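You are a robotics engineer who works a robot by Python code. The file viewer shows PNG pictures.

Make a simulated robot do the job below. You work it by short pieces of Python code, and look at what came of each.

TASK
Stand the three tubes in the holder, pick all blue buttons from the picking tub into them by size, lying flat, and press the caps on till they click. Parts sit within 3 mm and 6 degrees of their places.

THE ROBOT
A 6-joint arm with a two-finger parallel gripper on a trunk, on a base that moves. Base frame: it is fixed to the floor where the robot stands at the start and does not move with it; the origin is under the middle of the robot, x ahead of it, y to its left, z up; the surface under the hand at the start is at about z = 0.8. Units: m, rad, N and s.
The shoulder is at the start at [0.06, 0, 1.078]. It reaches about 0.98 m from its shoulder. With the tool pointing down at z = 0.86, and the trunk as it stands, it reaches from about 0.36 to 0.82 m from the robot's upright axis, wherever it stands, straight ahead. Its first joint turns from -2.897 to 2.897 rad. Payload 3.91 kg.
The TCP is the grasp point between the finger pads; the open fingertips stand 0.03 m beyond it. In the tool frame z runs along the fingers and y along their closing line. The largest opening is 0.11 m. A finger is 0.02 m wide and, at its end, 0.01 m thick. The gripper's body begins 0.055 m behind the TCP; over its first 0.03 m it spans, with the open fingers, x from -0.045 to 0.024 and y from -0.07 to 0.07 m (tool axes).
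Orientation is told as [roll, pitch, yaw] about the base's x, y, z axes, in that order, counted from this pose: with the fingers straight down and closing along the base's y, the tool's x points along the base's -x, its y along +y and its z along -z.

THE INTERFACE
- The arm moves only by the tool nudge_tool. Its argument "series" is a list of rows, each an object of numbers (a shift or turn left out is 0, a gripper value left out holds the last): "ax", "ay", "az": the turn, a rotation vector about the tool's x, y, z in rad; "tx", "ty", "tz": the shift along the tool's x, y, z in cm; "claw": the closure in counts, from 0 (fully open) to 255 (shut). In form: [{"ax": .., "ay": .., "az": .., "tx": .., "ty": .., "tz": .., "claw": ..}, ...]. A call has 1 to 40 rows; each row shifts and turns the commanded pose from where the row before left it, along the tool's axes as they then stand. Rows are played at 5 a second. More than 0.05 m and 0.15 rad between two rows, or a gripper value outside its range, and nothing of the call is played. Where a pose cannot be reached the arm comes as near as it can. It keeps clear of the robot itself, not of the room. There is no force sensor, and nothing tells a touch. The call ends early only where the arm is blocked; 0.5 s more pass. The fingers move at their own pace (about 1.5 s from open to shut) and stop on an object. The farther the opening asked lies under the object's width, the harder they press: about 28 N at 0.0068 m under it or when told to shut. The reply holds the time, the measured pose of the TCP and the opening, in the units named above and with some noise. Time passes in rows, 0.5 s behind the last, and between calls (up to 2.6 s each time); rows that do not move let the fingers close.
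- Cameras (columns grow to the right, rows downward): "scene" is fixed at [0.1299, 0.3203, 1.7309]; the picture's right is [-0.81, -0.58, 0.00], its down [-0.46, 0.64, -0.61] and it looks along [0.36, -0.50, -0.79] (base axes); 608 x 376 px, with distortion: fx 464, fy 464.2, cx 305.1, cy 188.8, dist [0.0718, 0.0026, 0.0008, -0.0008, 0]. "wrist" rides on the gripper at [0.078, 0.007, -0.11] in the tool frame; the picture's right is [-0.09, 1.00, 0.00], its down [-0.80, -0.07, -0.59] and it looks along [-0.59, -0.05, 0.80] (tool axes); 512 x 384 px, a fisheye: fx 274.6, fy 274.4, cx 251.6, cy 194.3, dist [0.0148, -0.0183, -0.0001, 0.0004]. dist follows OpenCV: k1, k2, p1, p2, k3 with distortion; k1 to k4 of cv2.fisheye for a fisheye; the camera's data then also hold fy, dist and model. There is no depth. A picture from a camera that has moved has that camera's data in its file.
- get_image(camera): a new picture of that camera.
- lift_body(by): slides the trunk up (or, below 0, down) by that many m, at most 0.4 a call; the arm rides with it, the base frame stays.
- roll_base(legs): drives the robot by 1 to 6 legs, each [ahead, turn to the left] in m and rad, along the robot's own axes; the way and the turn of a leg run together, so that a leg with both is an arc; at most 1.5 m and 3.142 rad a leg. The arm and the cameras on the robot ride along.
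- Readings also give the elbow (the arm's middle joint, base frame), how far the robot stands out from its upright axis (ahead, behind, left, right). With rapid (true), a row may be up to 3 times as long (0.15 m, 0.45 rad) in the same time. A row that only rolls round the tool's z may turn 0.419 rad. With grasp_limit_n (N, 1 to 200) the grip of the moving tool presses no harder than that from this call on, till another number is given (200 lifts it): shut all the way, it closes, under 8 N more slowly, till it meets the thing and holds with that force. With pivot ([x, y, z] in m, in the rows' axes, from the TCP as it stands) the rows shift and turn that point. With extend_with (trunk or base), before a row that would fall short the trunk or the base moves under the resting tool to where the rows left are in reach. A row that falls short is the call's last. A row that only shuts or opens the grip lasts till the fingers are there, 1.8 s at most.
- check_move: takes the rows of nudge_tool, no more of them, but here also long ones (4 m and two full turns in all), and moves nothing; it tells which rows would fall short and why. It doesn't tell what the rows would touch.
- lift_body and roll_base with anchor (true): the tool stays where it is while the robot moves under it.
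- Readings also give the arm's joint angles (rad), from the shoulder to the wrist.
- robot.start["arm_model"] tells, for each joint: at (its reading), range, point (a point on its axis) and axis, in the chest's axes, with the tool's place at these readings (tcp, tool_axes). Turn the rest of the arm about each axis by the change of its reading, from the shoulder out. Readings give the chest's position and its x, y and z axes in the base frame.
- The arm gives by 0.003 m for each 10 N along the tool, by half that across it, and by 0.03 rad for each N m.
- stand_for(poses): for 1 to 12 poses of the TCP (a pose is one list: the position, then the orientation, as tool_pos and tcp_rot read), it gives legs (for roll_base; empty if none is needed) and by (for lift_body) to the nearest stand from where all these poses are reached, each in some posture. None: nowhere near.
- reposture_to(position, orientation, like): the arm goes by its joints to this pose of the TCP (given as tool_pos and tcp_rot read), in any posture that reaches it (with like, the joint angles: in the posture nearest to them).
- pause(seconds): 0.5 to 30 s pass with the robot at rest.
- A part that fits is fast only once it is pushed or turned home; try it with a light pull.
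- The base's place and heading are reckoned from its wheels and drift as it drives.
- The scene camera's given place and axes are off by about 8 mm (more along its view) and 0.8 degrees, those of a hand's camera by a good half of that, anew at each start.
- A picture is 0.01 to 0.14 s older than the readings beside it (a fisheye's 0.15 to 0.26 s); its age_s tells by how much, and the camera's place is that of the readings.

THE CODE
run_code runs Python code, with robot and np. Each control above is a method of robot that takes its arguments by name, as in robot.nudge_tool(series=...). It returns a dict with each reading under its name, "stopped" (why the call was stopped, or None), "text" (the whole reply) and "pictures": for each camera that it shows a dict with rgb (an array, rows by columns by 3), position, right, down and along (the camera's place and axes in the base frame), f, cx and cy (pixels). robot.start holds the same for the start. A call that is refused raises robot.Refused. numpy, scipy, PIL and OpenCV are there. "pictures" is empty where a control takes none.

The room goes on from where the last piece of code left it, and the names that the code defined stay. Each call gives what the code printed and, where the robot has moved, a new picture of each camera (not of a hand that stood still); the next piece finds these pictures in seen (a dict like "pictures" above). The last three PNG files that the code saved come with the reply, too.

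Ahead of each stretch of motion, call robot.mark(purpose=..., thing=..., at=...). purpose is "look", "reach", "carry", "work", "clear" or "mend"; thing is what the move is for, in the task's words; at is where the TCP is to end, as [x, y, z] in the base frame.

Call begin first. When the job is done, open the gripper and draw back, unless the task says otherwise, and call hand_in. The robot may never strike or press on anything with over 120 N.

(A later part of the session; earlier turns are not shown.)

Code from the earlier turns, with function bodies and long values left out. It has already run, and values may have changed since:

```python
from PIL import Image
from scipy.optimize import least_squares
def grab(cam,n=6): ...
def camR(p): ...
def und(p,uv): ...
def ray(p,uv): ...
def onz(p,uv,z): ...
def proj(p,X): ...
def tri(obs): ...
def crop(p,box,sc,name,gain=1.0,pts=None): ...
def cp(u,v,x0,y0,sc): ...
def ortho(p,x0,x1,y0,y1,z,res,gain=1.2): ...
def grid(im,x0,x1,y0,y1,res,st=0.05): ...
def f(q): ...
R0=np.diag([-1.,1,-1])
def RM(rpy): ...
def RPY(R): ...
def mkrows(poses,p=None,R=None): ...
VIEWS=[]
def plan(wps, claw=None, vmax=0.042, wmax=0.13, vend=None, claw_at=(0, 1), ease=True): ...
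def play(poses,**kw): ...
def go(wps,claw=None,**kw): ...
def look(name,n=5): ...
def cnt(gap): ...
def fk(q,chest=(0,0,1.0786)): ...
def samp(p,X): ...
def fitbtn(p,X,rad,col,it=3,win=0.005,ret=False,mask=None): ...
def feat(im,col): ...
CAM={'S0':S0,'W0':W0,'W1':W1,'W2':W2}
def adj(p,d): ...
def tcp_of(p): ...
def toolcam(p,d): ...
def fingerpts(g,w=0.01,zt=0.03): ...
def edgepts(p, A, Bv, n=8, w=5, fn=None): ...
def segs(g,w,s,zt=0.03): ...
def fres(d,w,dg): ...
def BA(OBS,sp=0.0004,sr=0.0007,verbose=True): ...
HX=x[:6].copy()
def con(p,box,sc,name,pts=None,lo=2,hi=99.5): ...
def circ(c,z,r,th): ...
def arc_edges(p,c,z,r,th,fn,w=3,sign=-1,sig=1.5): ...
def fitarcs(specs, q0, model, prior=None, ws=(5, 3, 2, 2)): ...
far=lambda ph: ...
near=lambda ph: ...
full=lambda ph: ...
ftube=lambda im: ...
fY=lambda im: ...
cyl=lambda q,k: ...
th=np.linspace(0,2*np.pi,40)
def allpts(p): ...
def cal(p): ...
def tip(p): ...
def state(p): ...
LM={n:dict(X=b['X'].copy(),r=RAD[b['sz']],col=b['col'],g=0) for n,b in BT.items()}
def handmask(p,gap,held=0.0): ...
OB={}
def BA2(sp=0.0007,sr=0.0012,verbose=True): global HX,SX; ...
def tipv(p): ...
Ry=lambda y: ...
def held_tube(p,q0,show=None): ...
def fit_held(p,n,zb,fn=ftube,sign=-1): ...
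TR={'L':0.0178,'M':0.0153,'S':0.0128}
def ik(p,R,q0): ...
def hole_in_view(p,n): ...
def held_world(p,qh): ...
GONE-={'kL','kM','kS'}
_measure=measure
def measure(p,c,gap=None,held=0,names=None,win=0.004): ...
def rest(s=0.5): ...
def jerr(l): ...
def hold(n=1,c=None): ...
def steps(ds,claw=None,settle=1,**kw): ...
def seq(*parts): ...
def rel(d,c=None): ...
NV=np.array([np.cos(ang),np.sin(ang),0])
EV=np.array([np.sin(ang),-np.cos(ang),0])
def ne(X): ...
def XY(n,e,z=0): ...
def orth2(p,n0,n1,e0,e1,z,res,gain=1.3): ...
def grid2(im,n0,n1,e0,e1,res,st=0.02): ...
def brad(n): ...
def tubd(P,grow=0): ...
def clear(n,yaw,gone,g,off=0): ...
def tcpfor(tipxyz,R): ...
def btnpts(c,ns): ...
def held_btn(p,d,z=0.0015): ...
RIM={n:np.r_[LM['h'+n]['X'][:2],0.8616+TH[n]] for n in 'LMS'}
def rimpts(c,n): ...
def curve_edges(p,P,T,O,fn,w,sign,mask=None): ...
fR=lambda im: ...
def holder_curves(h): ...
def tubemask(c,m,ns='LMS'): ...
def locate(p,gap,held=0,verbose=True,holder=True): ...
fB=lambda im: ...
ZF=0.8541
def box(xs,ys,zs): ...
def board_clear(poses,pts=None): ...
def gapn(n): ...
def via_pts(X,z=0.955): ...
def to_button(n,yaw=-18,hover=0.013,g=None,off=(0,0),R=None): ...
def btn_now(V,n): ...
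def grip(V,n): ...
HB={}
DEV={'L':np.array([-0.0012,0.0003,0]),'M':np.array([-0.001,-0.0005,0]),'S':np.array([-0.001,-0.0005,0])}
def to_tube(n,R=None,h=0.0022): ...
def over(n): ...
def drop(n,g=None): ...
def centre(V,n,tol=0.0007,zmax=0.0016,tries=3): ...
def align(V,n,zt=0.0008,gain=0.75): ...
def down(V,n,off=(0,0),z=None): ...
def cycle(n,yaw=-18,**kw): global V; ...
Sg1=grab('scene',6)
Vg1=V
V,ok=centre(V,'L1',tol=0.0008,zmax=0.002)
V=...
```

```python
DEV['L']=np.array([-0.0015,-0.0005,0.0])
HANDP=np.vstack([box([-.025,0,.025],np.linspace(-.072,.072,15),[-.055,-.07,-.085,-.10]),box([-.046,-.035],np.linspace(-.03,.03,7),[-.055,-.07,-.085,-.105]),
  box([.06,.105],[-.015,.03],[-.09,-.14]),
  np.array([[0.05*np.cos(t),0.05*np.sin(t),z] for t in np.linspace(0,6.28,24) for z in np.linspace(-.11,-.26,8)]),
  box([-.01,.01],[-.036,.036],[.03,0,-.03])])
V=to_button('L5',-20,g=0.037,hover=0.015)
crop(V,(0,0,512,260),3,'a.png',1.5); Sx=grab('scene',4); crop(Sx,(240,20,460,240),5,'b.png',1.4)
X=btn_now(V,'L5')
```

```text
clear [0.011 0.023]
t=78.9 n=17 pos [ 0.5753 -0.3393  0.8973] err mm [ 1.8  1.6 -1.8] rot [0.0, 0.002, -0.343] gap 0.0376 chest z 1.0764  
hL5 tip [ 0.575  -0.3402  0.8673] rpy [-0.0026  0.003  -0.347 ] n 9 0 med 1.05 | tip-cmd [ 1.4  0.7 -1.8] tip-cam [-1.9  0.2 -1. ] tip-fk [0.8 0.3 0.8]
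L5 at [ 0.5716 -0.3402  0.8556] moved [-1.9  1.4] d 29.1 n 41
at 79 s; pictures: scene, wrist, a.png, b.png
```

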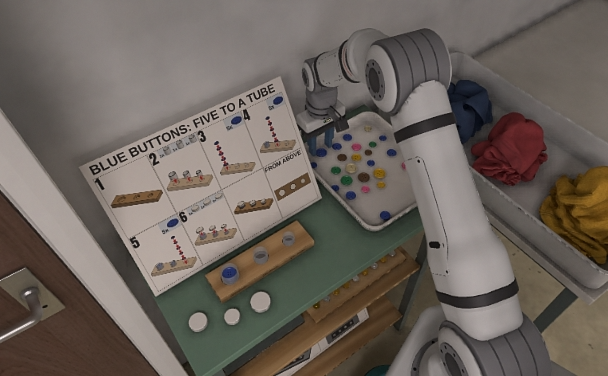

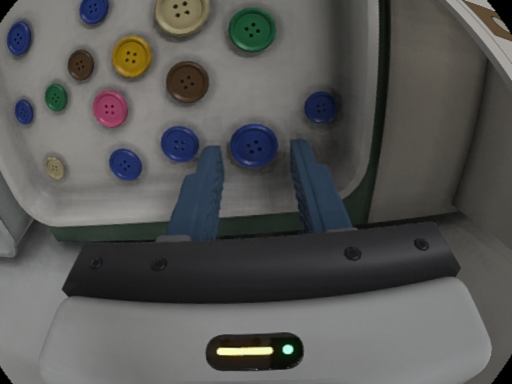

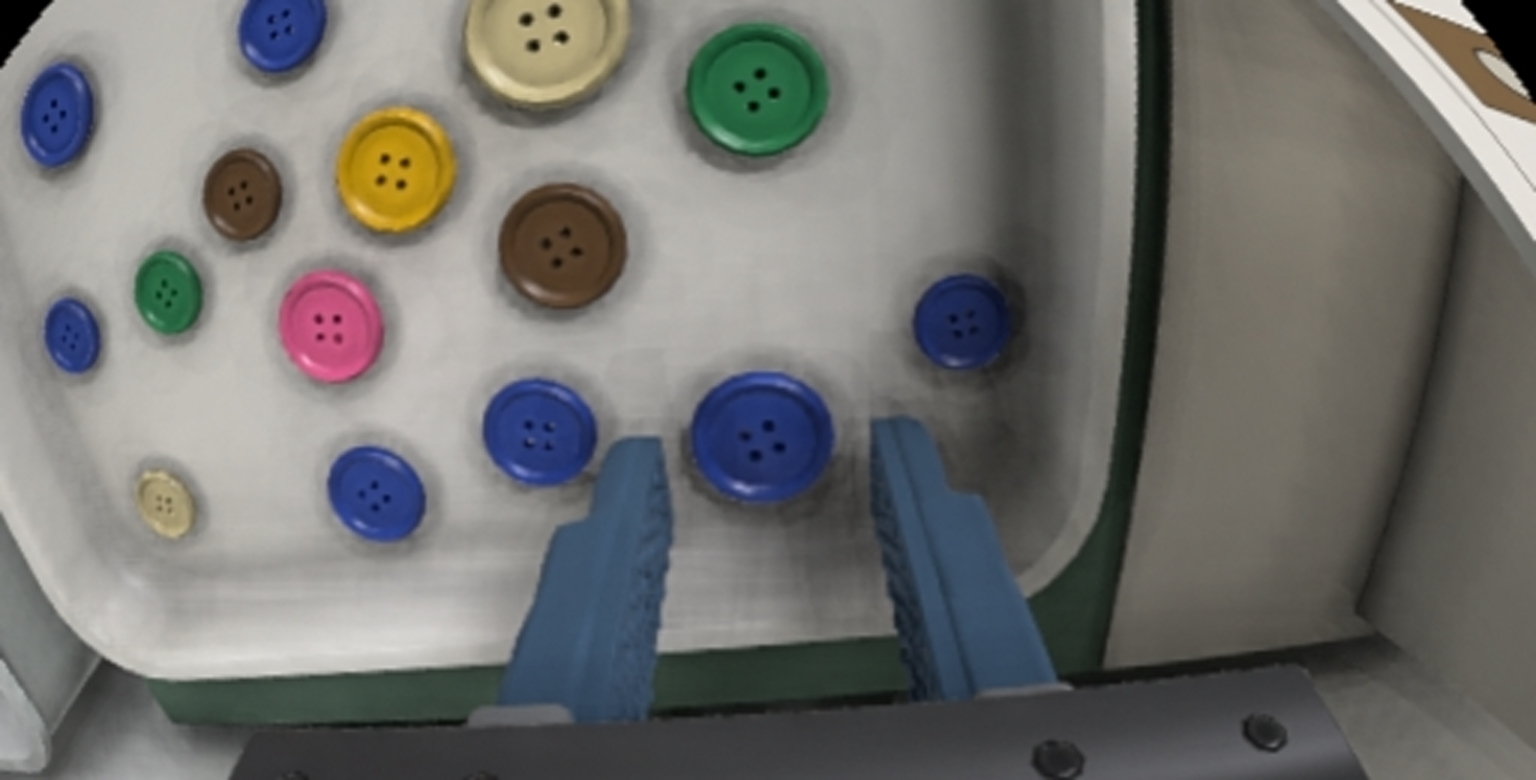

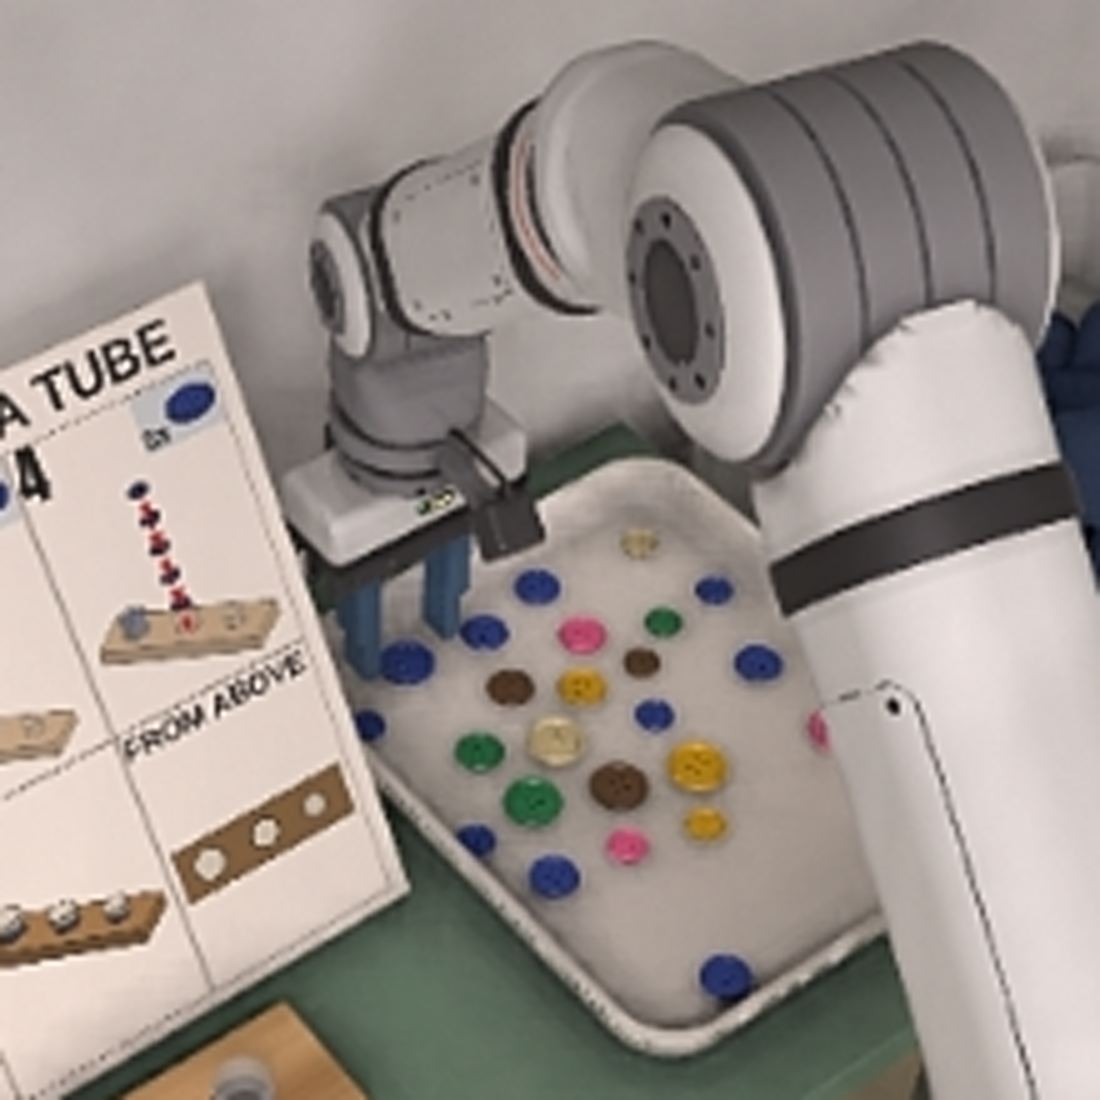

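```python
def BA3(extra,verbose=True):
    vs=[(CAM[v],{n:u for n,u in OB[v].items() if LM[n]['g']==0}) for v in('W1','W2','W3')]+[(p,p['obs']) for p in extra]
    names=sorted({n for p,o in vs for n in o}); N=len(names); X0=np.array([LM[n]['X'][:2] for n in names])
    ix=[np.array([names.index(n) for n in o],int) for p,o in vs]; UV=[np.array(list(o.values())).reshape(-1,2) for p,o in vs]
    def f(x):
        X=np.c_[x[:2*N].reshape(-1,2),np.full(N,0.8556)]; out=[]
        for i,(p,o) in enumerate(vs):
            d=x[2*N+6*i:][:6]; out+=[((proj(adj(adj(p,d),HX),X[ix[i]])-UV[i])/0.2).ravel(),d[:3]/0.001,d[3:]/0.0012]
        return np.concatenate(out+[(X[:,:2]-X0).ravel()/0.004])
    r=least_squares(f,np.r_[X0.ravel(),np.concatenate([p['dv'] for p,o in vs])],x_scale=1e-3,loss='soft_l1',f_scale=2,max_nfev=20)
    for i,n in enumerate(names): LM[n]['X'][:2]=r.x[2*i:2*i+2]
    if verbose: print({n:np.round((LM[n]['X'][:2]-X0[i])*1e3,1).tolist() for i,n in enumerate(names)},np.median(np.abs(r.fun)))
V['obs']=_measure(V,V['c'],0.0376,0,[n for n in LM if LM[n]['g']==0],win=0.006); print(list(V['obs']))
TUBV=[p for p in VIEWS if p['name'] in('hL3','hL4','hL1','gL1','gL3','hL5')]+[p for p in VIEWS if p['name']=='hL2'][-1:]
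BA3(TUBV); locate(V,0.0376); BA3(TUBV); locate(V,0.0376)
print({n:np.round(ne(LM[n]['X']),4).tolist() for n in LM if LM[n]['col']=='b' and n not in GONE})
Vh5=V
B3=(0.57,0.73,0.02,0.22); Image.fromarray(grid2(orth2(V['c'],*B3,0.8545,0.0002,1.7),*B3,0.0002,0.01)).save('a.png')
```

```text
['M5', 'S3', 'gM', 'gS', 'yM', 'pM', 'nM', 'nS', 'cS']
{'L1': [-0.0, 0.1], 'L2': [0.1, -0.3], 'L3': [0.2, -0.5], 'L4': [0.3, -0.5], 'M1': [-0.1, -0.3], 'M2': [-0.1, -0.0], 'M3': [0.6, -0.4], 'M4': [0.6, 0.1], 'M5': [0.9, 0.2], 'S1': [0.1, 0.2], 'S2': [0.4, -0.2], 'S3': [1.2, -0.3], 'S4': [0.4, -0.8], 'S5': [0.3, 0.4], 'cL': [0.4, -0.1], 'cM': [0.2, -0.5], 'cS': [0.1, -0.4], 'gL': [0.2, 0.3], 'gM': [0.5, 0.4], 'gS': [1.2, -0.1], 'nL': [0.4, 0.1], 'nM': [0.5, 0.4], 'nS': [0.7, -0.0], 'pL': [0.4, -0.6], 'pM': [0.6, -0.1], 'pS': [0.2, -0.2], 'yL': [0.6, -0.3], 'yM': [0.3, -0.1], 'yS': [0.1, -0.2]} 0.28904109727051264
hL5 tip [ 0.5755 -0.3397  0.8678] rpy [ 0.0004  0.0031 -0.3445] n 9 0 med 0.54 | tip-cmd [ 1.9  1.2 -1.3] tip-cam [-1.4  0.7 -0.5] tip-fk [1.3 0.8 1.3]
{'L1': [0.1, -0.0], 'L2': [0.1, -0.0], 'L3': [0.1, -0.1], 'L4': [0.1, -0.0], 'M1': [0.1, -0.0], 'M2': [0.1, -0.0], 'M3': [0.1, -0.1], 'M4': [0.2, -0.1], 'M5': [0.2, -0.1], 'S1': [0.1, -0.0], 'S2': [0.1, -0.1], 'S3': [0.1, -0.1], 'S4': [0.1, -0.1], 'S5': [0.2, -0.0], 'cL': [0.1, -0.0], 'cM': [0.1, -0.1], 'cS': [0.1, -0.0], 'gL': [0.1, -0.0], 'gM': [0.1, -0.0], 'gS': [0.1, -0.1], 'nL': [0.1, -0.0], 'nM': [0.1, -0.1], 'nS': [0.1, -0.1], 'pL': [0.1, -0.1], 'pM': [0.1, -0.1], 'pS': [0.1, -0.0], 'yL': [0.1, -0.1], 'yM': [0.1, -0.1], 'yS': [0.1, -0.0]} 0.2874079827515885
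hL5 tip [ 0.5756 -0.3397  0.8679] rpy [ 0.0006  0.003  -0.3445] n 9 0 med 0.51 | tip-cmd [ 2.1  1.2 -1.2] tip-cam [-1.3  0.7 -0.4] tip-fk [1.4 0.8 1.5]
{'L5': [0.651, 0.1477], 'M1': [0.4106, 0.1448], 'M2': [0.5017, 0.1193], 'M3': [0.5435, 0.2884], 'M4': [0.6442, 0.1922], 'M5': [0.653, 0.234], 'S1': [0.5404, 0.1037], 'S2': [0.549, 0.2241], 'S3': [0.5954, 0.3057], 'S4': [0.4092, 0.2947], 'S5': [0.63, 0.1056]}
at 79 s; pictures: a.png
```

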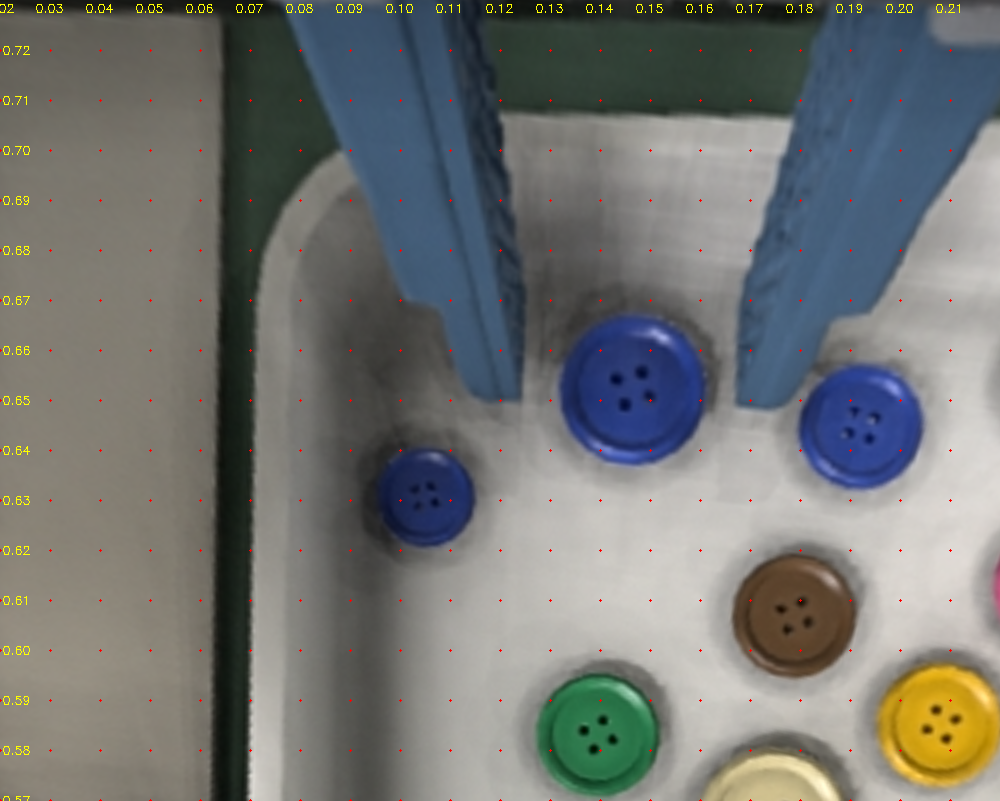

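```python
_feat=feat
def feat(im,col):
    if col=='b':
        r,g,b=im[...,0],im[...,1],im[...,2]; return (b-0.5*(r+g))/(0.33*(r+g+b)+25)*100
    return _feat(im,col)
pts=[]
for n in ['L5','M4','S5','M5']:
    X=btn_now(V,n); print(ne(X)); pts.append(proj(V['c'],circ(X,X[2],brad(n)-0.0003,th)))
con(V,(95,80,350,190),5,'a.png',np.vstack(pts))
```

```text
L5 at [ 0.5744 -0.3406  0.8556] moved [0.9 1.1] d 28.3 n 72
[0.6515 0.1464]
M4 at [ 0.5534 -0.3814  0.8556] moved [0.1 0.5] d 23.4 n 59
[0.6442 0.1917]
S5 at [ 0.5669 -0.2949  0.8556] moved [0.5 0.3] d 18.8 n 72
[0.6303 0.1052]
M5 at [ 0.5486 -0.4243  0.8556] moved [-0.1  0. ] d 23.3 n 72
[0.6529 0.234 ]
at 79 s; pictures: a.png
```

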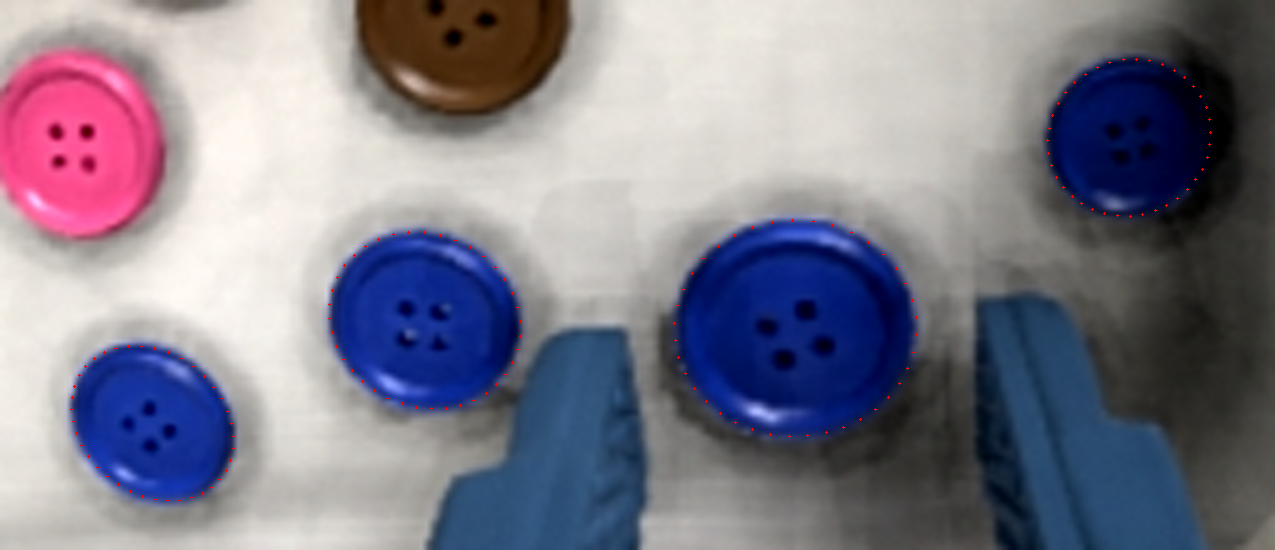

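```python
for n in ['L5','M4','S5','M5']: LM[n]['X']=btn_now(V,n)
V=down(V,'L5'); assert abs(V['inh'][1])<0.0035
V=grip(V,'L5'); V=to_tube('L5'); V,ok=centre(V,'L5',tol=0.0008,zmax=0.002)
if ok: V=drop('L5',0.034)
```

```text
L5 at [ 0.5744 -0.3406  0.8556] moved [0.9 1.1] d 28.3 n 72
M4 at [ 0.5534 -0.3814  0.8556] moved [0.1 0.5] d 23.4 n 59
S5 at [ 0.5669 -0.2949  0.8556] moved [0.5 0.3] d 18.8 n 72
M5 at [ 0.5486 -0.4243  0.8556] moved [-0.1  0. ] d 23.3 n 72
L5 at [ 0.5744 -0.3406  0.8556] moved [0. 0.] d 28.3 n 72
t=79.9 n=5 pos [ 0.5726 -0.3419  0.8836] err mm [-0.  -0.3 -1.2] rot [0.0, 0.001, -0.343] gap 0.0376 chest z 1.0764  
gL5 tip [ 0.5748 -0.341   0.8546] rpy [-0.0001  0.0009 -0.3446] n 11 0 med 0.81 | tip-cmd [ 2.2  0.6 -0.2] tip-cam [-0.5  1.5 -0.4] tip-fk [0.7 0.3 0.7]
L5 at [ 0.5744 -0.3406  0.8556] moved [-0. -0.] d 28.5 n 72
offset in hand [-0.5  0.2  1. ]
t=81.1 n=1 pos [ 0.5729 -0.3404  0.8844] err mm [ 0.3  1.2 -0.4] rot [0.0, 0.003, -0.351] gap 0.0287 chest z 1.0764  
cL5 tip [ 0.5742 -0.3415  0.8545] rpy [-0.001   0.0035 -0.3512] n 10 0 med 0.56 | tip-cmd [ 1.6  0.1 -0.3] tip-cam [-0.8 -0.5 -0.3] tip-fk [ 1.2 -1.   0.6]
held [-0.59  0.05 14.88] zb 1.4
clear [0.012 0.024]
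t=84.7 n=17 pos [0.5258 0.0574 0.9231] err mm [-1.2 -0.8 -1.9] rot [0.001, 0.002, -0.318] gap 0.0287 chest z 1.0767  
tL5 tip [0.5255 0.0566 0.8937] rpy [-0.0013  0.0005 -0.3184] n 0 207 med 0.32 | tip-cmd [-1.5 -1.6 -1.3] tip-cam [-1.8  0.1  0.1] tip-fk [ 0.7 -1.6  1.7]
held [-0.71 -0.09 14.94] off mm [-0.19 -1.21  0.86]
t=85.6 n=4 pos [0.5267 0.0587 0.9232] err mm [-0.5 -0.3 -1.7] rot [-0.001, 0.002, -0.318] gap 0.0287 chest z 1.0766  
tL5 tip [0.5258 0.0574 0.8936] rpy [-0.0017  0.0022 -0.3185] n 0 207 med 0.33 | tip-cmd [-1.4 -1.5 -1.3] tip-cam [-2.2 -0.7  0.6] tip-fk [ 0.7 -1.5  1.7]
held [-0.69 -0.09 14.96] off mm [ 0.1  -0.37  0.8 ]
t=86.4 n=2 pos [0.5269 0.0591 0.9232] err mm [-0.3  0.1 -1.7] rot [0.001, 0.0, -0.318] gap 0.0342 chest z 1.0766  
rL5 tip [0.526  0.0578 0.8936] rpy [-0.0009  0.0016 -0.3194] n 0 204 med 0.31 | tip-cmd [-1.2 -1.1 -1.3] tip-cam [-2.2 -0.7  0.6] tip-fk [ 1.  -1.3  1.8]
at 86 s; pictures: scene, wrist, a.png, b.png
```

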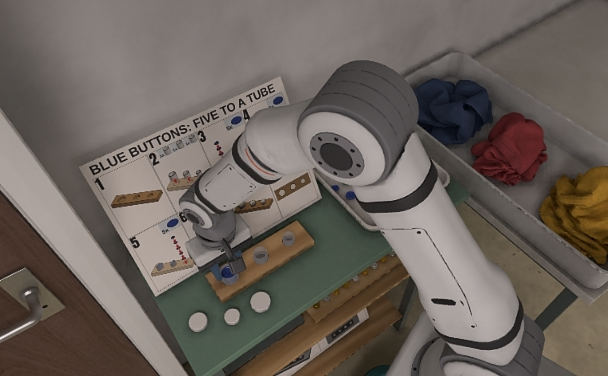

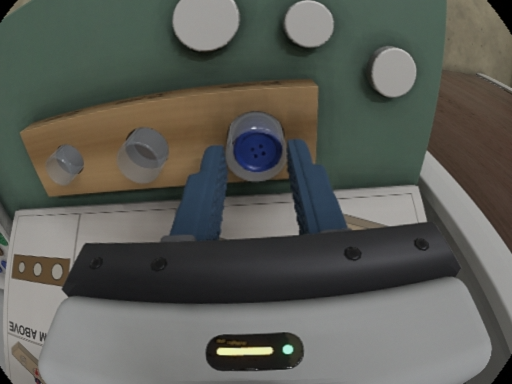

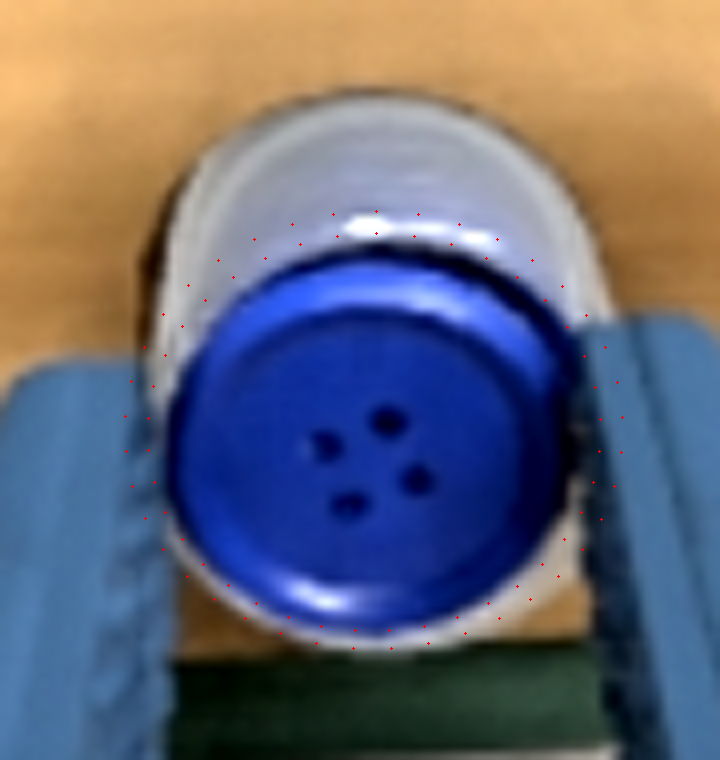

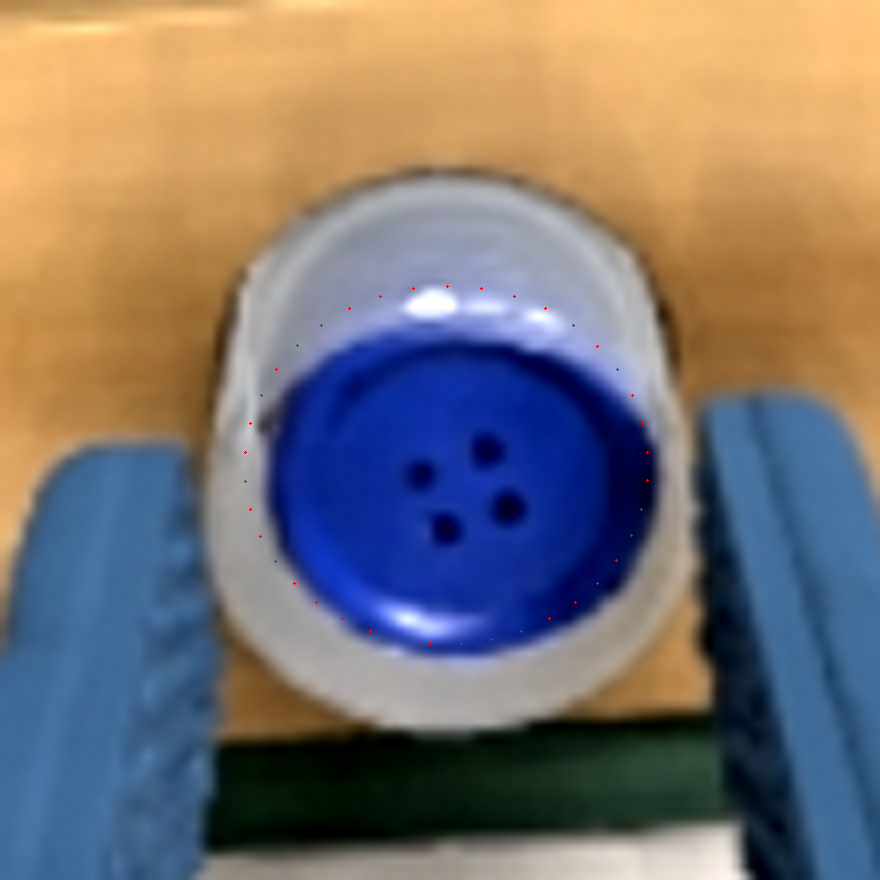

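```python
def refit_rim(V,t,update=True):
    q,e,E=fitarcs([(V['c'],'t',lambda ph:ph+np.linspace(-1.05,1.05,30),fB,-1)],RIM[t][:2],lambda q,k:(q[:2],RIM[t][2],TR[t]),ws=(3,2,2))
    print('rim',t,'shift',np.round((q-RIM[t][:2])*1e3,2),'e %.2f'%e)
    if update and e<0.3 and np.hypot(*(q-RIM[t][:2]))<0.002: RIM[t][:2]=q
for t in 'LMS': refit_rim(V,t,False)
for n in ['M3','M1','M2','M4','M5']:
    print(n,[(y,round(min(clear(n,y,GONE,0.033)[:2])*1e3)) for y in range(-58,73,10)])
def centre(V,n,tol=0.0007,zmax=0.0028,tries=3):
    for k in range(tries+1):
        o=V['off']; ok=np.hypot(*o[:2])<tol and o[2]<zmax
        if ok or k==tries: return V,ok
        V=align(V,n,zt=0.0016)
def cycle(n,yaw=-18,gnext=None,**kw):
    global V
    V=to_button(n,yaw,**kw); V=down(V,n,kw.get('off',(0,0))); assert abs(V['inh'][1])<0.004
    V=grip(V,n); V=to_tube(n,h=0.003); V,ok=centre(V,n,tol=0.00075)
    if ok: V=drop(n,gnext); refit_rim(V,n[0])
    else: print('NOT DROPPED')
DEV['M']=np.array([-0.0012,-0.0009,0])
cycle('M3',-18)
```

```text
rim L shift [ 0.35 -0.03] e 0.16
rim M shift [-0.07 -0.17] e 0.12
rim S shift [0.22 0.19] e 0.11
M3 [(-58, 6), (-48, 5), (-38, 4), (-28, 5), (-18, 6), (-8, 5), (2, 4), (12, 5), (22, 6), (32, 8), (42, 11), (52, 12), (62, 13), (72, 14)]
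M1 [(-58, -9), (-48, -6), (-38, -3), (-28, 1), (-18, 6), (-8, 1), (2, -3), (12, -6), (22, -9), (32, -11), (42, -12), (52, -13), (62, -12), (72, -11)]
M2 [(-58, 1), (-48, -1), (-38, -1), (-28, 0), (-18, 1), (-8, 0), (2, -1), (12, -1), (22, 1), (32, 3), (42, 5), (52, 5), (62, 3), (72, 3)]
M4 [(-58, 4), (-48, 7), (-38, 4), (-28, 2), (-18, 3), (-8, 4), (2, 4), (12, 2), (22, 0), (32, -1), (42, 0), (52, 1), (62, 0), (72, -1)]
M5 [(-58, -5), (-48, -2), (-38, 2), (-28, 2), (-18, 3), (-8, 4), (2, 2), (12, -2), (22, -5), (32, -7), (42, -8), (52, -8), (62, -8), (72, -6)]
clear [0.058 0.131]
t=90.1 n=18 pos [ 0.4242 -0.4396  0.8971] err mm [-3.6  1.9  0. ] rot [0.001, 0.002, -0.318] gap 0.034 chest z 1.0766  
hM3 tip [ 0.4272 -0.4403  0.8668] rpy [ 0.0011  0.0001 -0.3173] n 13 0 med 0.84 | tip-cmd [-0.6  1.2 -0.3] tip-cam [ 1.5 -0.6 -1.4] tip-fk [ 3.2 -1.3 -0.1]
M3 at [ 0.428  -0.4423  0.8556] moved [ 0.2 -0. ] d 23.3 n 72
t=91.2 n=5 pos [ 0.4273 -0.4426  0.8842] err mm [-1.1  0.3  0.3] rot [-0.001, 0.0, -0.318] gap 0.0339 chest z 1.0766  
gM3 tip [ 0.4289 -0.4426  0.8538] rpy [ 0.0001  0.0012 -0.3185] n 9 0 med 0.82 | tip-cmd [ 0.5  0.4 -0.1] tip-cam [ 1.4  0.8 -1.7] tip-fk [ 3.  -1.2  0.9]
M3 at [ 0.4278 -0.4425  0.8556] moved [-0.  -0.3] d 23.6 n 72
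offset in hand [-1.1 -0.3  1.8]
t=92.4 n=1 pos [ 0.4275 -0.4426  0.8842] err mm [-0.9  0.3  0.3] rot [0.0, -0.002, -0.315] gap 0.0238 chest z 1.0766  
cM3 tip [ 0.4291 -0.4426  0.8538] rpy [ 0.0004 -0.0003 -0.3095] n 10 0 med 0.70 | tip-cmd [ 0.7  0.3 -0.2] tip-cam [ 0.2  0.7 -0.7] tip-fk [ 2.5 -0.5 -0.3]
held [-0.98  0.24 12.34] zb 2.1
clear [0.054 0.13 ]
t=95.9 n=17 pos [ 0.5029 -0.0108  0.9218] err mm [-0.7  0.6 -0.9] rot [0.0, -0.002, -0.315] gap 0.0238 chest z 1.0766  
tM3 tip [ 0.5024 -0.0122  0.8929] rpy [-0.0025  0.0021 -0.3146] n 0 206 med 0.35 | tip-cmd [-1.1 -0.7  0.2] tip-cam [-2.1 -0.1  0.2] tip-fk [ 0.8 -1.3  2. ]
held [-0.92 -0.02 12.52] off mm [ 0.06 -0.1   3.23]
t=96.8 n=4 pos [ 0.5024 -0.0128  0.9209] err mm [-1.1 -1.4 -0.2] rot [0.0, -0.002, -0.315] gap 0.0238 chest z 1.0766  
tM3 tip [ 0.5029 -0.0121  0.8916] rpy [-0.0016  0.0011 -0.3146] n 0 206 med 0.35 | tip-cmd [-0.6 -0.7  0.6] tip-cam [-0.9 -0.1  0.2] tip-fk [ 0.9 -1.3  1.2]
held [-0.89 -0.04 12.56] off mm [ 0.54 -0.04  1.93]
t=97.6 n=2 pos [ 0.5026 -0.0127  0.9207] err mm [-0.9 -1.3 -0.4] rot [0.0, -0.002, -0.315] gap 0.0332 chest z 1.0783  
rM3 tip [ 0.5029 -0.0121  0.8915] rpy [-0.0013  0.0016 -0.3144] n 0 201 med 0.36 | tip-cmd [-0.6 -0.7  0.5] tip-cam [-1.  -0.2  0.4] tip-fk [-0.2 -0.9  0.3]
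rim M shift [-0.01 -0.39] e 0.11
at 98 s; pictures: scene, wrist, a.png, b.png
```

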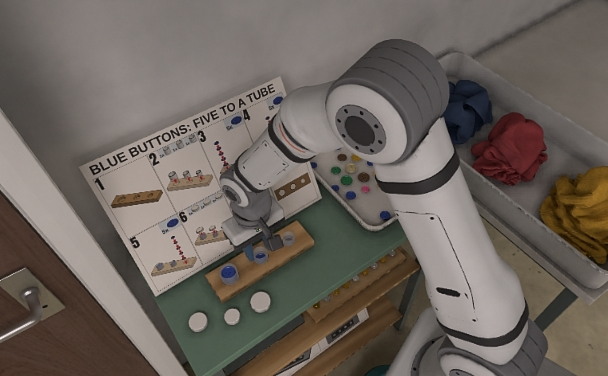

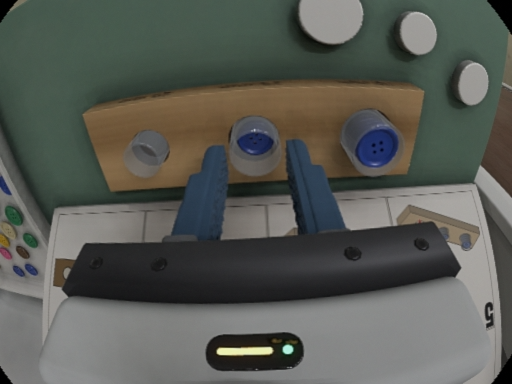

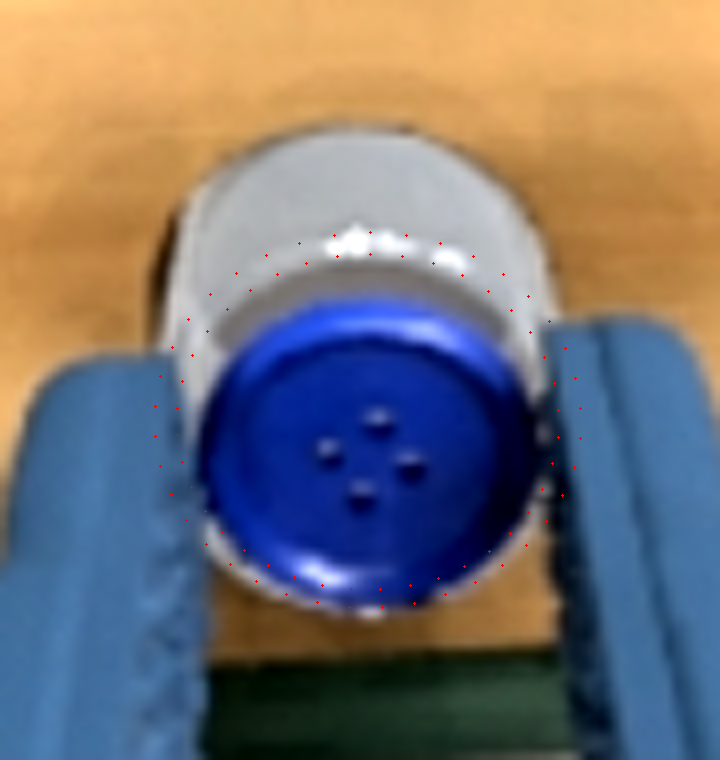

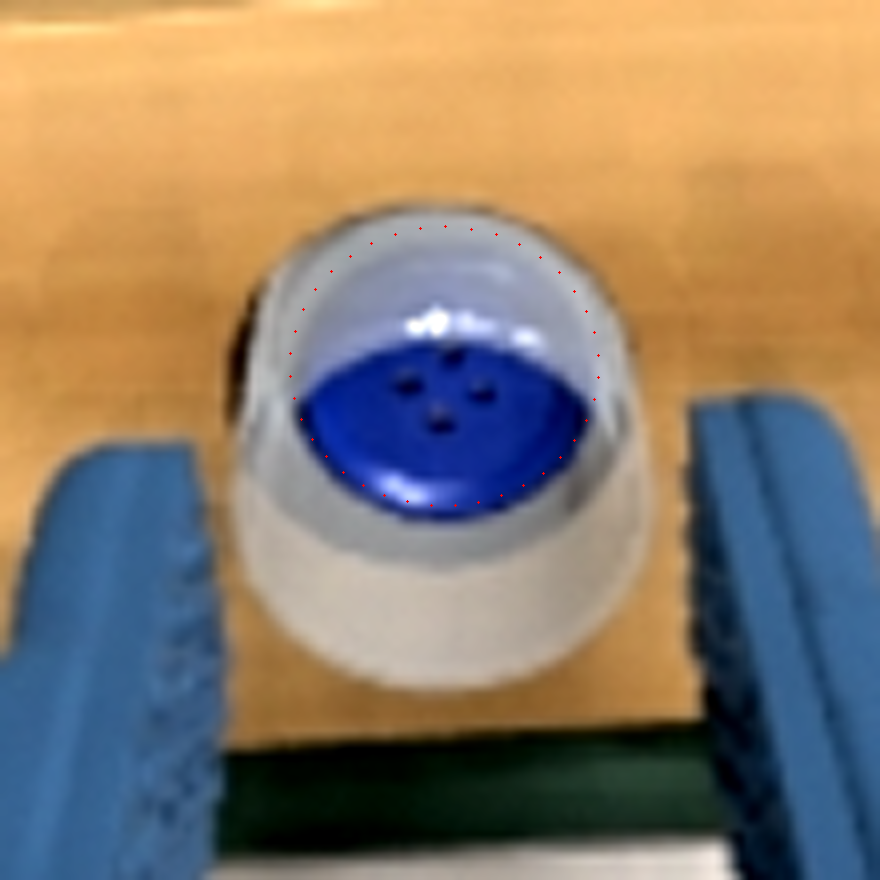

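```python
def cycle(n,yaw=-18,gnext=None,**kw):
    global V
    V=to_button(n,yaw,**kw); V=down(V,n,kw.get('off',(0,0))); assert abs(V['inh'][1])<0.004
    V=grip(V,n); V=to_tube(n,h=0.0023); V,ok=centre(V,n,tol=0.00075)
    if ok: V=drop(n,gnext); refit_rim(V,n[0])
    else: print('NOT DROPPED')
cycle('M1',-18,off=(0.002,0),hover=0.016)
```

```text
clear [0.056 0.192]
t=100.3 n=13 pos [ 0.344  -0.2641  0.8972] err mm [-3.7  0.4 -2.9] rot [0.0, -0.002, -0.315] gap 0.0332 chest z 1.0783  
hM1 tip [ 0.3478 -0.2636  0.8694] rpy [-0.0008  0.0013 -0.3134] n 3 0 med 0.32 | tip-cmd [ 0.1  0.9 -0.7] tip-cam [ 0.3  0.8 -0.1] tip-fk [ 2.  -0.8 -1.1]
M1 at [ 0.3457 -0.2646  0.8556] moved [-0.  0.] d 23.6 n 68
t=101.4 n=5 pos [ 0.3461 -0.2647  0.8833] err mm [-1.5  0.9 -1. ] rot [0.0, 0.0, -0.315] gap 0.0332 chest z 1.0783  
gM1 tip [ 0.3481 -0.2644  0.8544] rpy [-0.0005  0.0016 -0.314 ] n 3 0 med 0.66 | tip-cmd [0.5 1.2 0. ] tip-cam [ 2.1  0.9 -0. ] tip-fk [ 1.4 -0.4 -0.9]
M1 at [ 0.3457 -0.2645  0.8556] moved [-0.  0.] d 23.9 n 58
offset in hand [-2.2 -0.8  1.2]
t=102.5 n=1 pos [ 0.3461 -0.2646  0.8834] err mm [-1.5  1.  -0.9] rot [0.001, 0.001, -0.313] gap 0.0238 chest z 1.0783  
cM1 tip [ 0.348  -0.2647  0.8539] rpy [-0.0006  0.0019 -0.3132] n 2 0 med 0.56 | tip-cmd [ 0.4  0.9 -0.4] tip-cam [ 1.9  0.5 -0.6] tip-fk [ 0.4  0.  -1.7]
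held [-1.06  0.06 11.35] zb 1.9
clear [0.054 0.192]
t=105.2 n=13 pos [ 0.5037 -0.0116  0.9185] err mm [ 0.   0.1 -3.5] rot [0.001, -0.001, -0.313] gap 0.0238 chest z 1.0784  
tM1 tip [ 0.5044 -0.0118  0.8907] rpy [-0.0018  0.0003 -0.3148] n 0 207 med 0.32 | tip-cmd [ 0.8 -0.1 -1.3] tip-cam [-1.  -0.3 -0.8] tip-fk [-0.1 -1.5 -0.2]
held [-2.29  0.06 12.65] off mm [0.79 1.15 1.03]
t=106.1 n=4 pos [ 0.5035 -0.012   0.9199] err mm [ 0.5  0.4 -2.1] rot [-0.001, 0.001, -0.314] gap 0.0238 chest z 1.0783  
tM1 tip [ 0.5035 -0.0122  0.8907] rpy [-0.0016  0.0006 -0.3147] n 0 207 med 0.31 | tip-cmd [ 0.5  0.3 -1.3] tip-cam [-2.5 -0.3  0.5] tip-fk [-0.5 -0.9 -0.1]
held [-2.2  -0.01 12.74] off mm [-0.05  0.71  1.05]
t=106.9 n=2 pos [ 0.5036 -0.012   0.9196] err mm [ 0.6  0.4 -2.4] rot [-0.001, 0.001, -0.314] gap 0.0328 chest z 1.0783  
rM1 tip [ 0.5036 -0.0122  0.8905] rpy [-0.0012  0.0017 -0.3145] n 0 204 med 0.34 | tip-cmd [ 0.6  0.2 -1.5] tip-cam [-2.6 -0.5  0.5] tip-fk [-0.2 -1.   0.1]
rim M shift [-0.36 -0.34] e 0.15
at 107 s; pictures: scene, wrist, a.png, b.png
```

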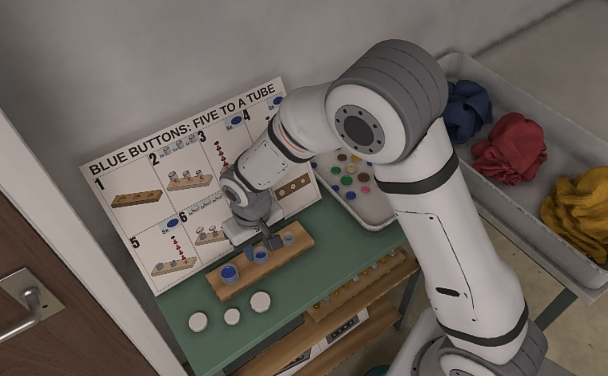

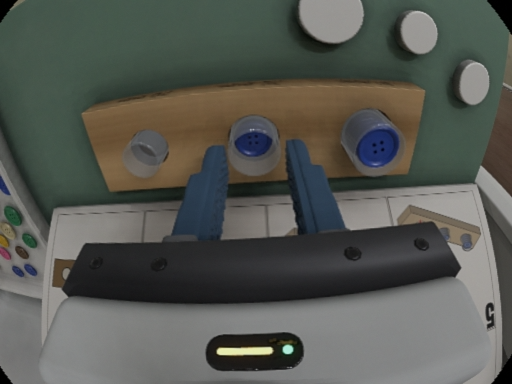

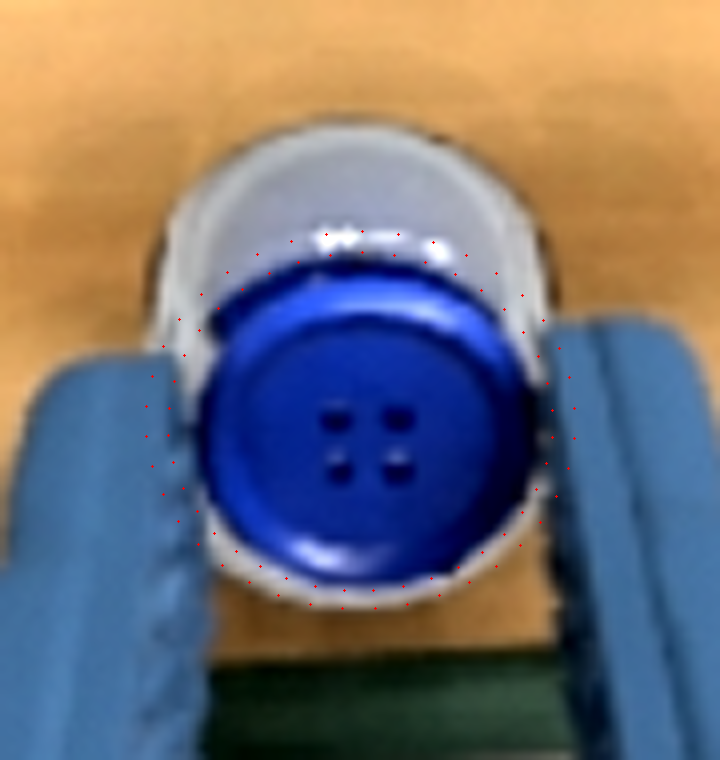

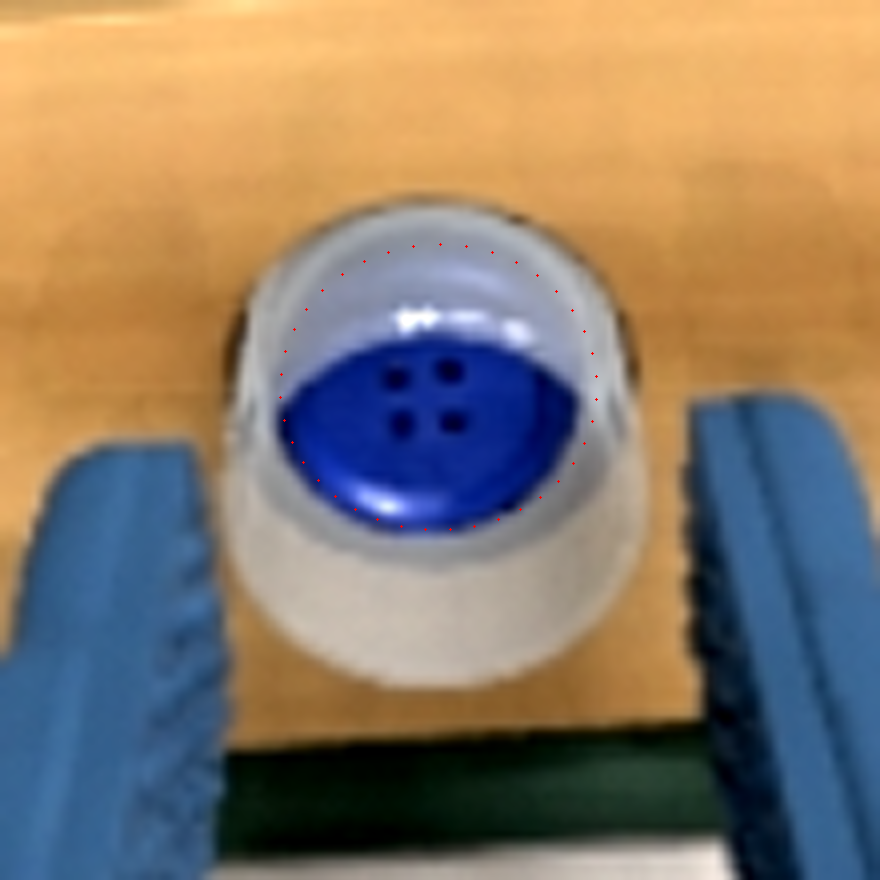

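```python
_grip=grip
def grip(V,n):
    inh=V['inh']; V=_grip(V,n)
    if abs(HB['q'][2]-brad(n))>0.0005: HB['q']=np.array([inh[0],0,brad(n)]); print('use pre-grip offset')
    return V
def centre(V,n,tol=0.0007,zmax=0.0033,tries=3):
    for k in range(tries+1):
        o=V['off']; ok=np.hypot(*o[:2])<tol and o[2]<zmax
        if ok or k==tries: return V,ok
        V=align(V,n,zt=0.0017)
def cycle(n,yaw=-18,gnext=None,**kw):
    global V
    V=to_button(n,yaw,**kw); V=down(V,n,kw.get('off',(0,0))); assert abs(V['inh'][1])<0.004
    V=grip(V,n); V=to_tube(n,h=0.003); V,ok=centre(V,n,tol=0.00075)
    if ok: V=drop(n,gnext); refit_rim(V,n[0])
    else: print('NOT DROPPED')
DEV['M']=np.array([-0.0005,-0.0005,0])
cycle('M2',46)
Vm2=[p for p in VIEWS if p['name']=='hM2'][-1]; crop(Vm2,(0,0,512,240),3,'c.png',1.6)
```

```text
clear [0.046 0.147]
t=109.6 n=13 pos [ 0.4406 -0.269   0.8968] err mm [ 0.4 -1.2 -0.3] rot [0.004, -0.003, 0.801] gap 0.0328 chest z 1.0783  
hM2 tip [ 0.4418 -0.2687  0.8674] rpy [ 0.0033 -0.0042  0.8003] n 12 0 med 0.67 | tip-cmd [ 1.5 -0.9  0.3] tip-cam [ 0.8  0.8 -0.5] tip-fk [ 1.5  0.  -1.1]
M2 at [ 0.4402 -0.2685  0.8556] moved [-0.1  0. ] d 23.5 n 72
t=110.7 n=5 pos [ 0.4374 -0.2676  0.884 ] err mm [-1.6  0.1  0.7] rot [0.004, -0.003, 0.801] gap 0.0327 chest z 1.0783  
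gM2 tip [ 0.4399 -0.2674  0.8543] rpy [ 0.003  -0.0035  0.7985] n 11 0 med 0.62 | tip-cmd [0.9 0.3 1. ] tip-cam [-0.4  1.   0.1] tip-fk [ 1.7 -0.1 -0.2]
M2 at [ 0.4402 -0.2685  0.8556] moved [-0. -0.] d 23.8 n 71
offset in hand [-0.6 -1.   1.3]
t=111.7 n=1 pos [ 0.4369 -0.2677  0.8837] err mm [-2.1 -0.   0.4] rot [0.002, -0.001, 0.801] gap 0.0241 chest z 1.0783  
cM2 tip [ 0.4412 -0.269   0.8546] rpy [ 0.0026 -0.004   0.7943] n 10 0 med 0.81 | tip-cmd [ 2.1 -1.4  1.4] tip-cam [ 0.7 -0.7 -0.6] tip-fk [ 2.3 -2.2 -0.5]
held [ 0.25  0.2  12.45] zb 1.2
clear [0.045 0.148]
t=114.8 n=14 pos [ 0.4997 -0.0128  0.9203] err mm [-1.6 -0.7 -2.4] rot [0.002, -0.005, -0.312] gap 0.0241 chest z 1.0783  
tM2 tip [ 0.4994 -0.0139  0.8925] rpy [-0.0004 -0.0048 -0.3135] n 0 207 med 0.29 | tip-cmd [-2.  -1.8 -0.2] tip-cam [-2.6 -0.2  1.8] tip-fk [-0.1 -0.7  0.5]
held [ 0.02  0.08 12.7 ] off mm [-1.73 -1.31  2.78]
t=115.7 n=4 pos [ 0.5012 -0.0105  0.9206] err mm [-1.5  0.8 -1. ] rot [0.002, -0.005, -0.312] gap 0.0241 chest z 1.0783  
tM2 tip [ 0.5008 -0.0117  0.8916] rpy [-0.0012 -0.0056 -0.3133] n 0 207 med 0.30 | tip-cmd [-1.9 -0.4 -0. ] tip-cam [-1.5  1.2  0.2] tip-fk [-0.6 -1.2 -0.5]
held [ 0.15 -0.04 12.91] off mm [-0.16  0.73  1.9 ]
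t=116.6 n=4 pos [ 0.5013 -0.0111  0.9216] err mm [-1.5  0.7  0.2] rot [0.002, -0.005, -0.312] gap 0.0241 chest z 1.0783  
tM2 tip [ 0.5024 -0.0121  0.8925] rpy [-0.0009 -0.0053 -0.3133] n 0 207 med 0.33 | tip-cmd [-0.4 -0.3  1.1] tip-cam [-1.  -0.4  0.3] tip-fk [-0.5 -0.6  0.2]
held [ 0.01 -0.   12.63] off mm [1.27 0.44 2.8 ]
t=117.5 n=4 pos [ 0.5004 -0.0113  0.9204] err mm [-1.4  0.8  0.1] rot [0.0, -0.005, -0.312] gap 0.0241 chest z 1.0783  
tM2 tip [ 0.5006 -0.0128  0.8908] rpy [-0.0002 -0.0047 -0.3135] n 0 206 med 0.33 | tip-cmd [-1.3 -0.7  0.5] tip-cam [-2.4 -1.1  0.9] tip-fk [-0.2 -1.5  0.1]
held [ 0.05  0.02 12.9 ] off mm [-0.52 -0.25  1.11]
t=118.5 n=2 pos [ 0.5007 -0.0112  0.92  ] err mm [-1.1  0.9 -0.3] rot [0.0, -0.003, -0.312] gap 0.0351 chest z 1.0783  
rM2 tip [ 0.5002 -0.0125  0.8903] rpy [-0.0008 -0.0039 -0.3132] n 1 203 med 0.32 | tip-cmd [-1.6 -0.4  0. ] tip-cam [-3.  -0.9  0.9] tip-fk [-0.1 -1.1  0.5]
rim M shift [-0.21  0.16] e 0.09
at 119 s; pictures: scene, wrist, a.png, b.png, c.png
```

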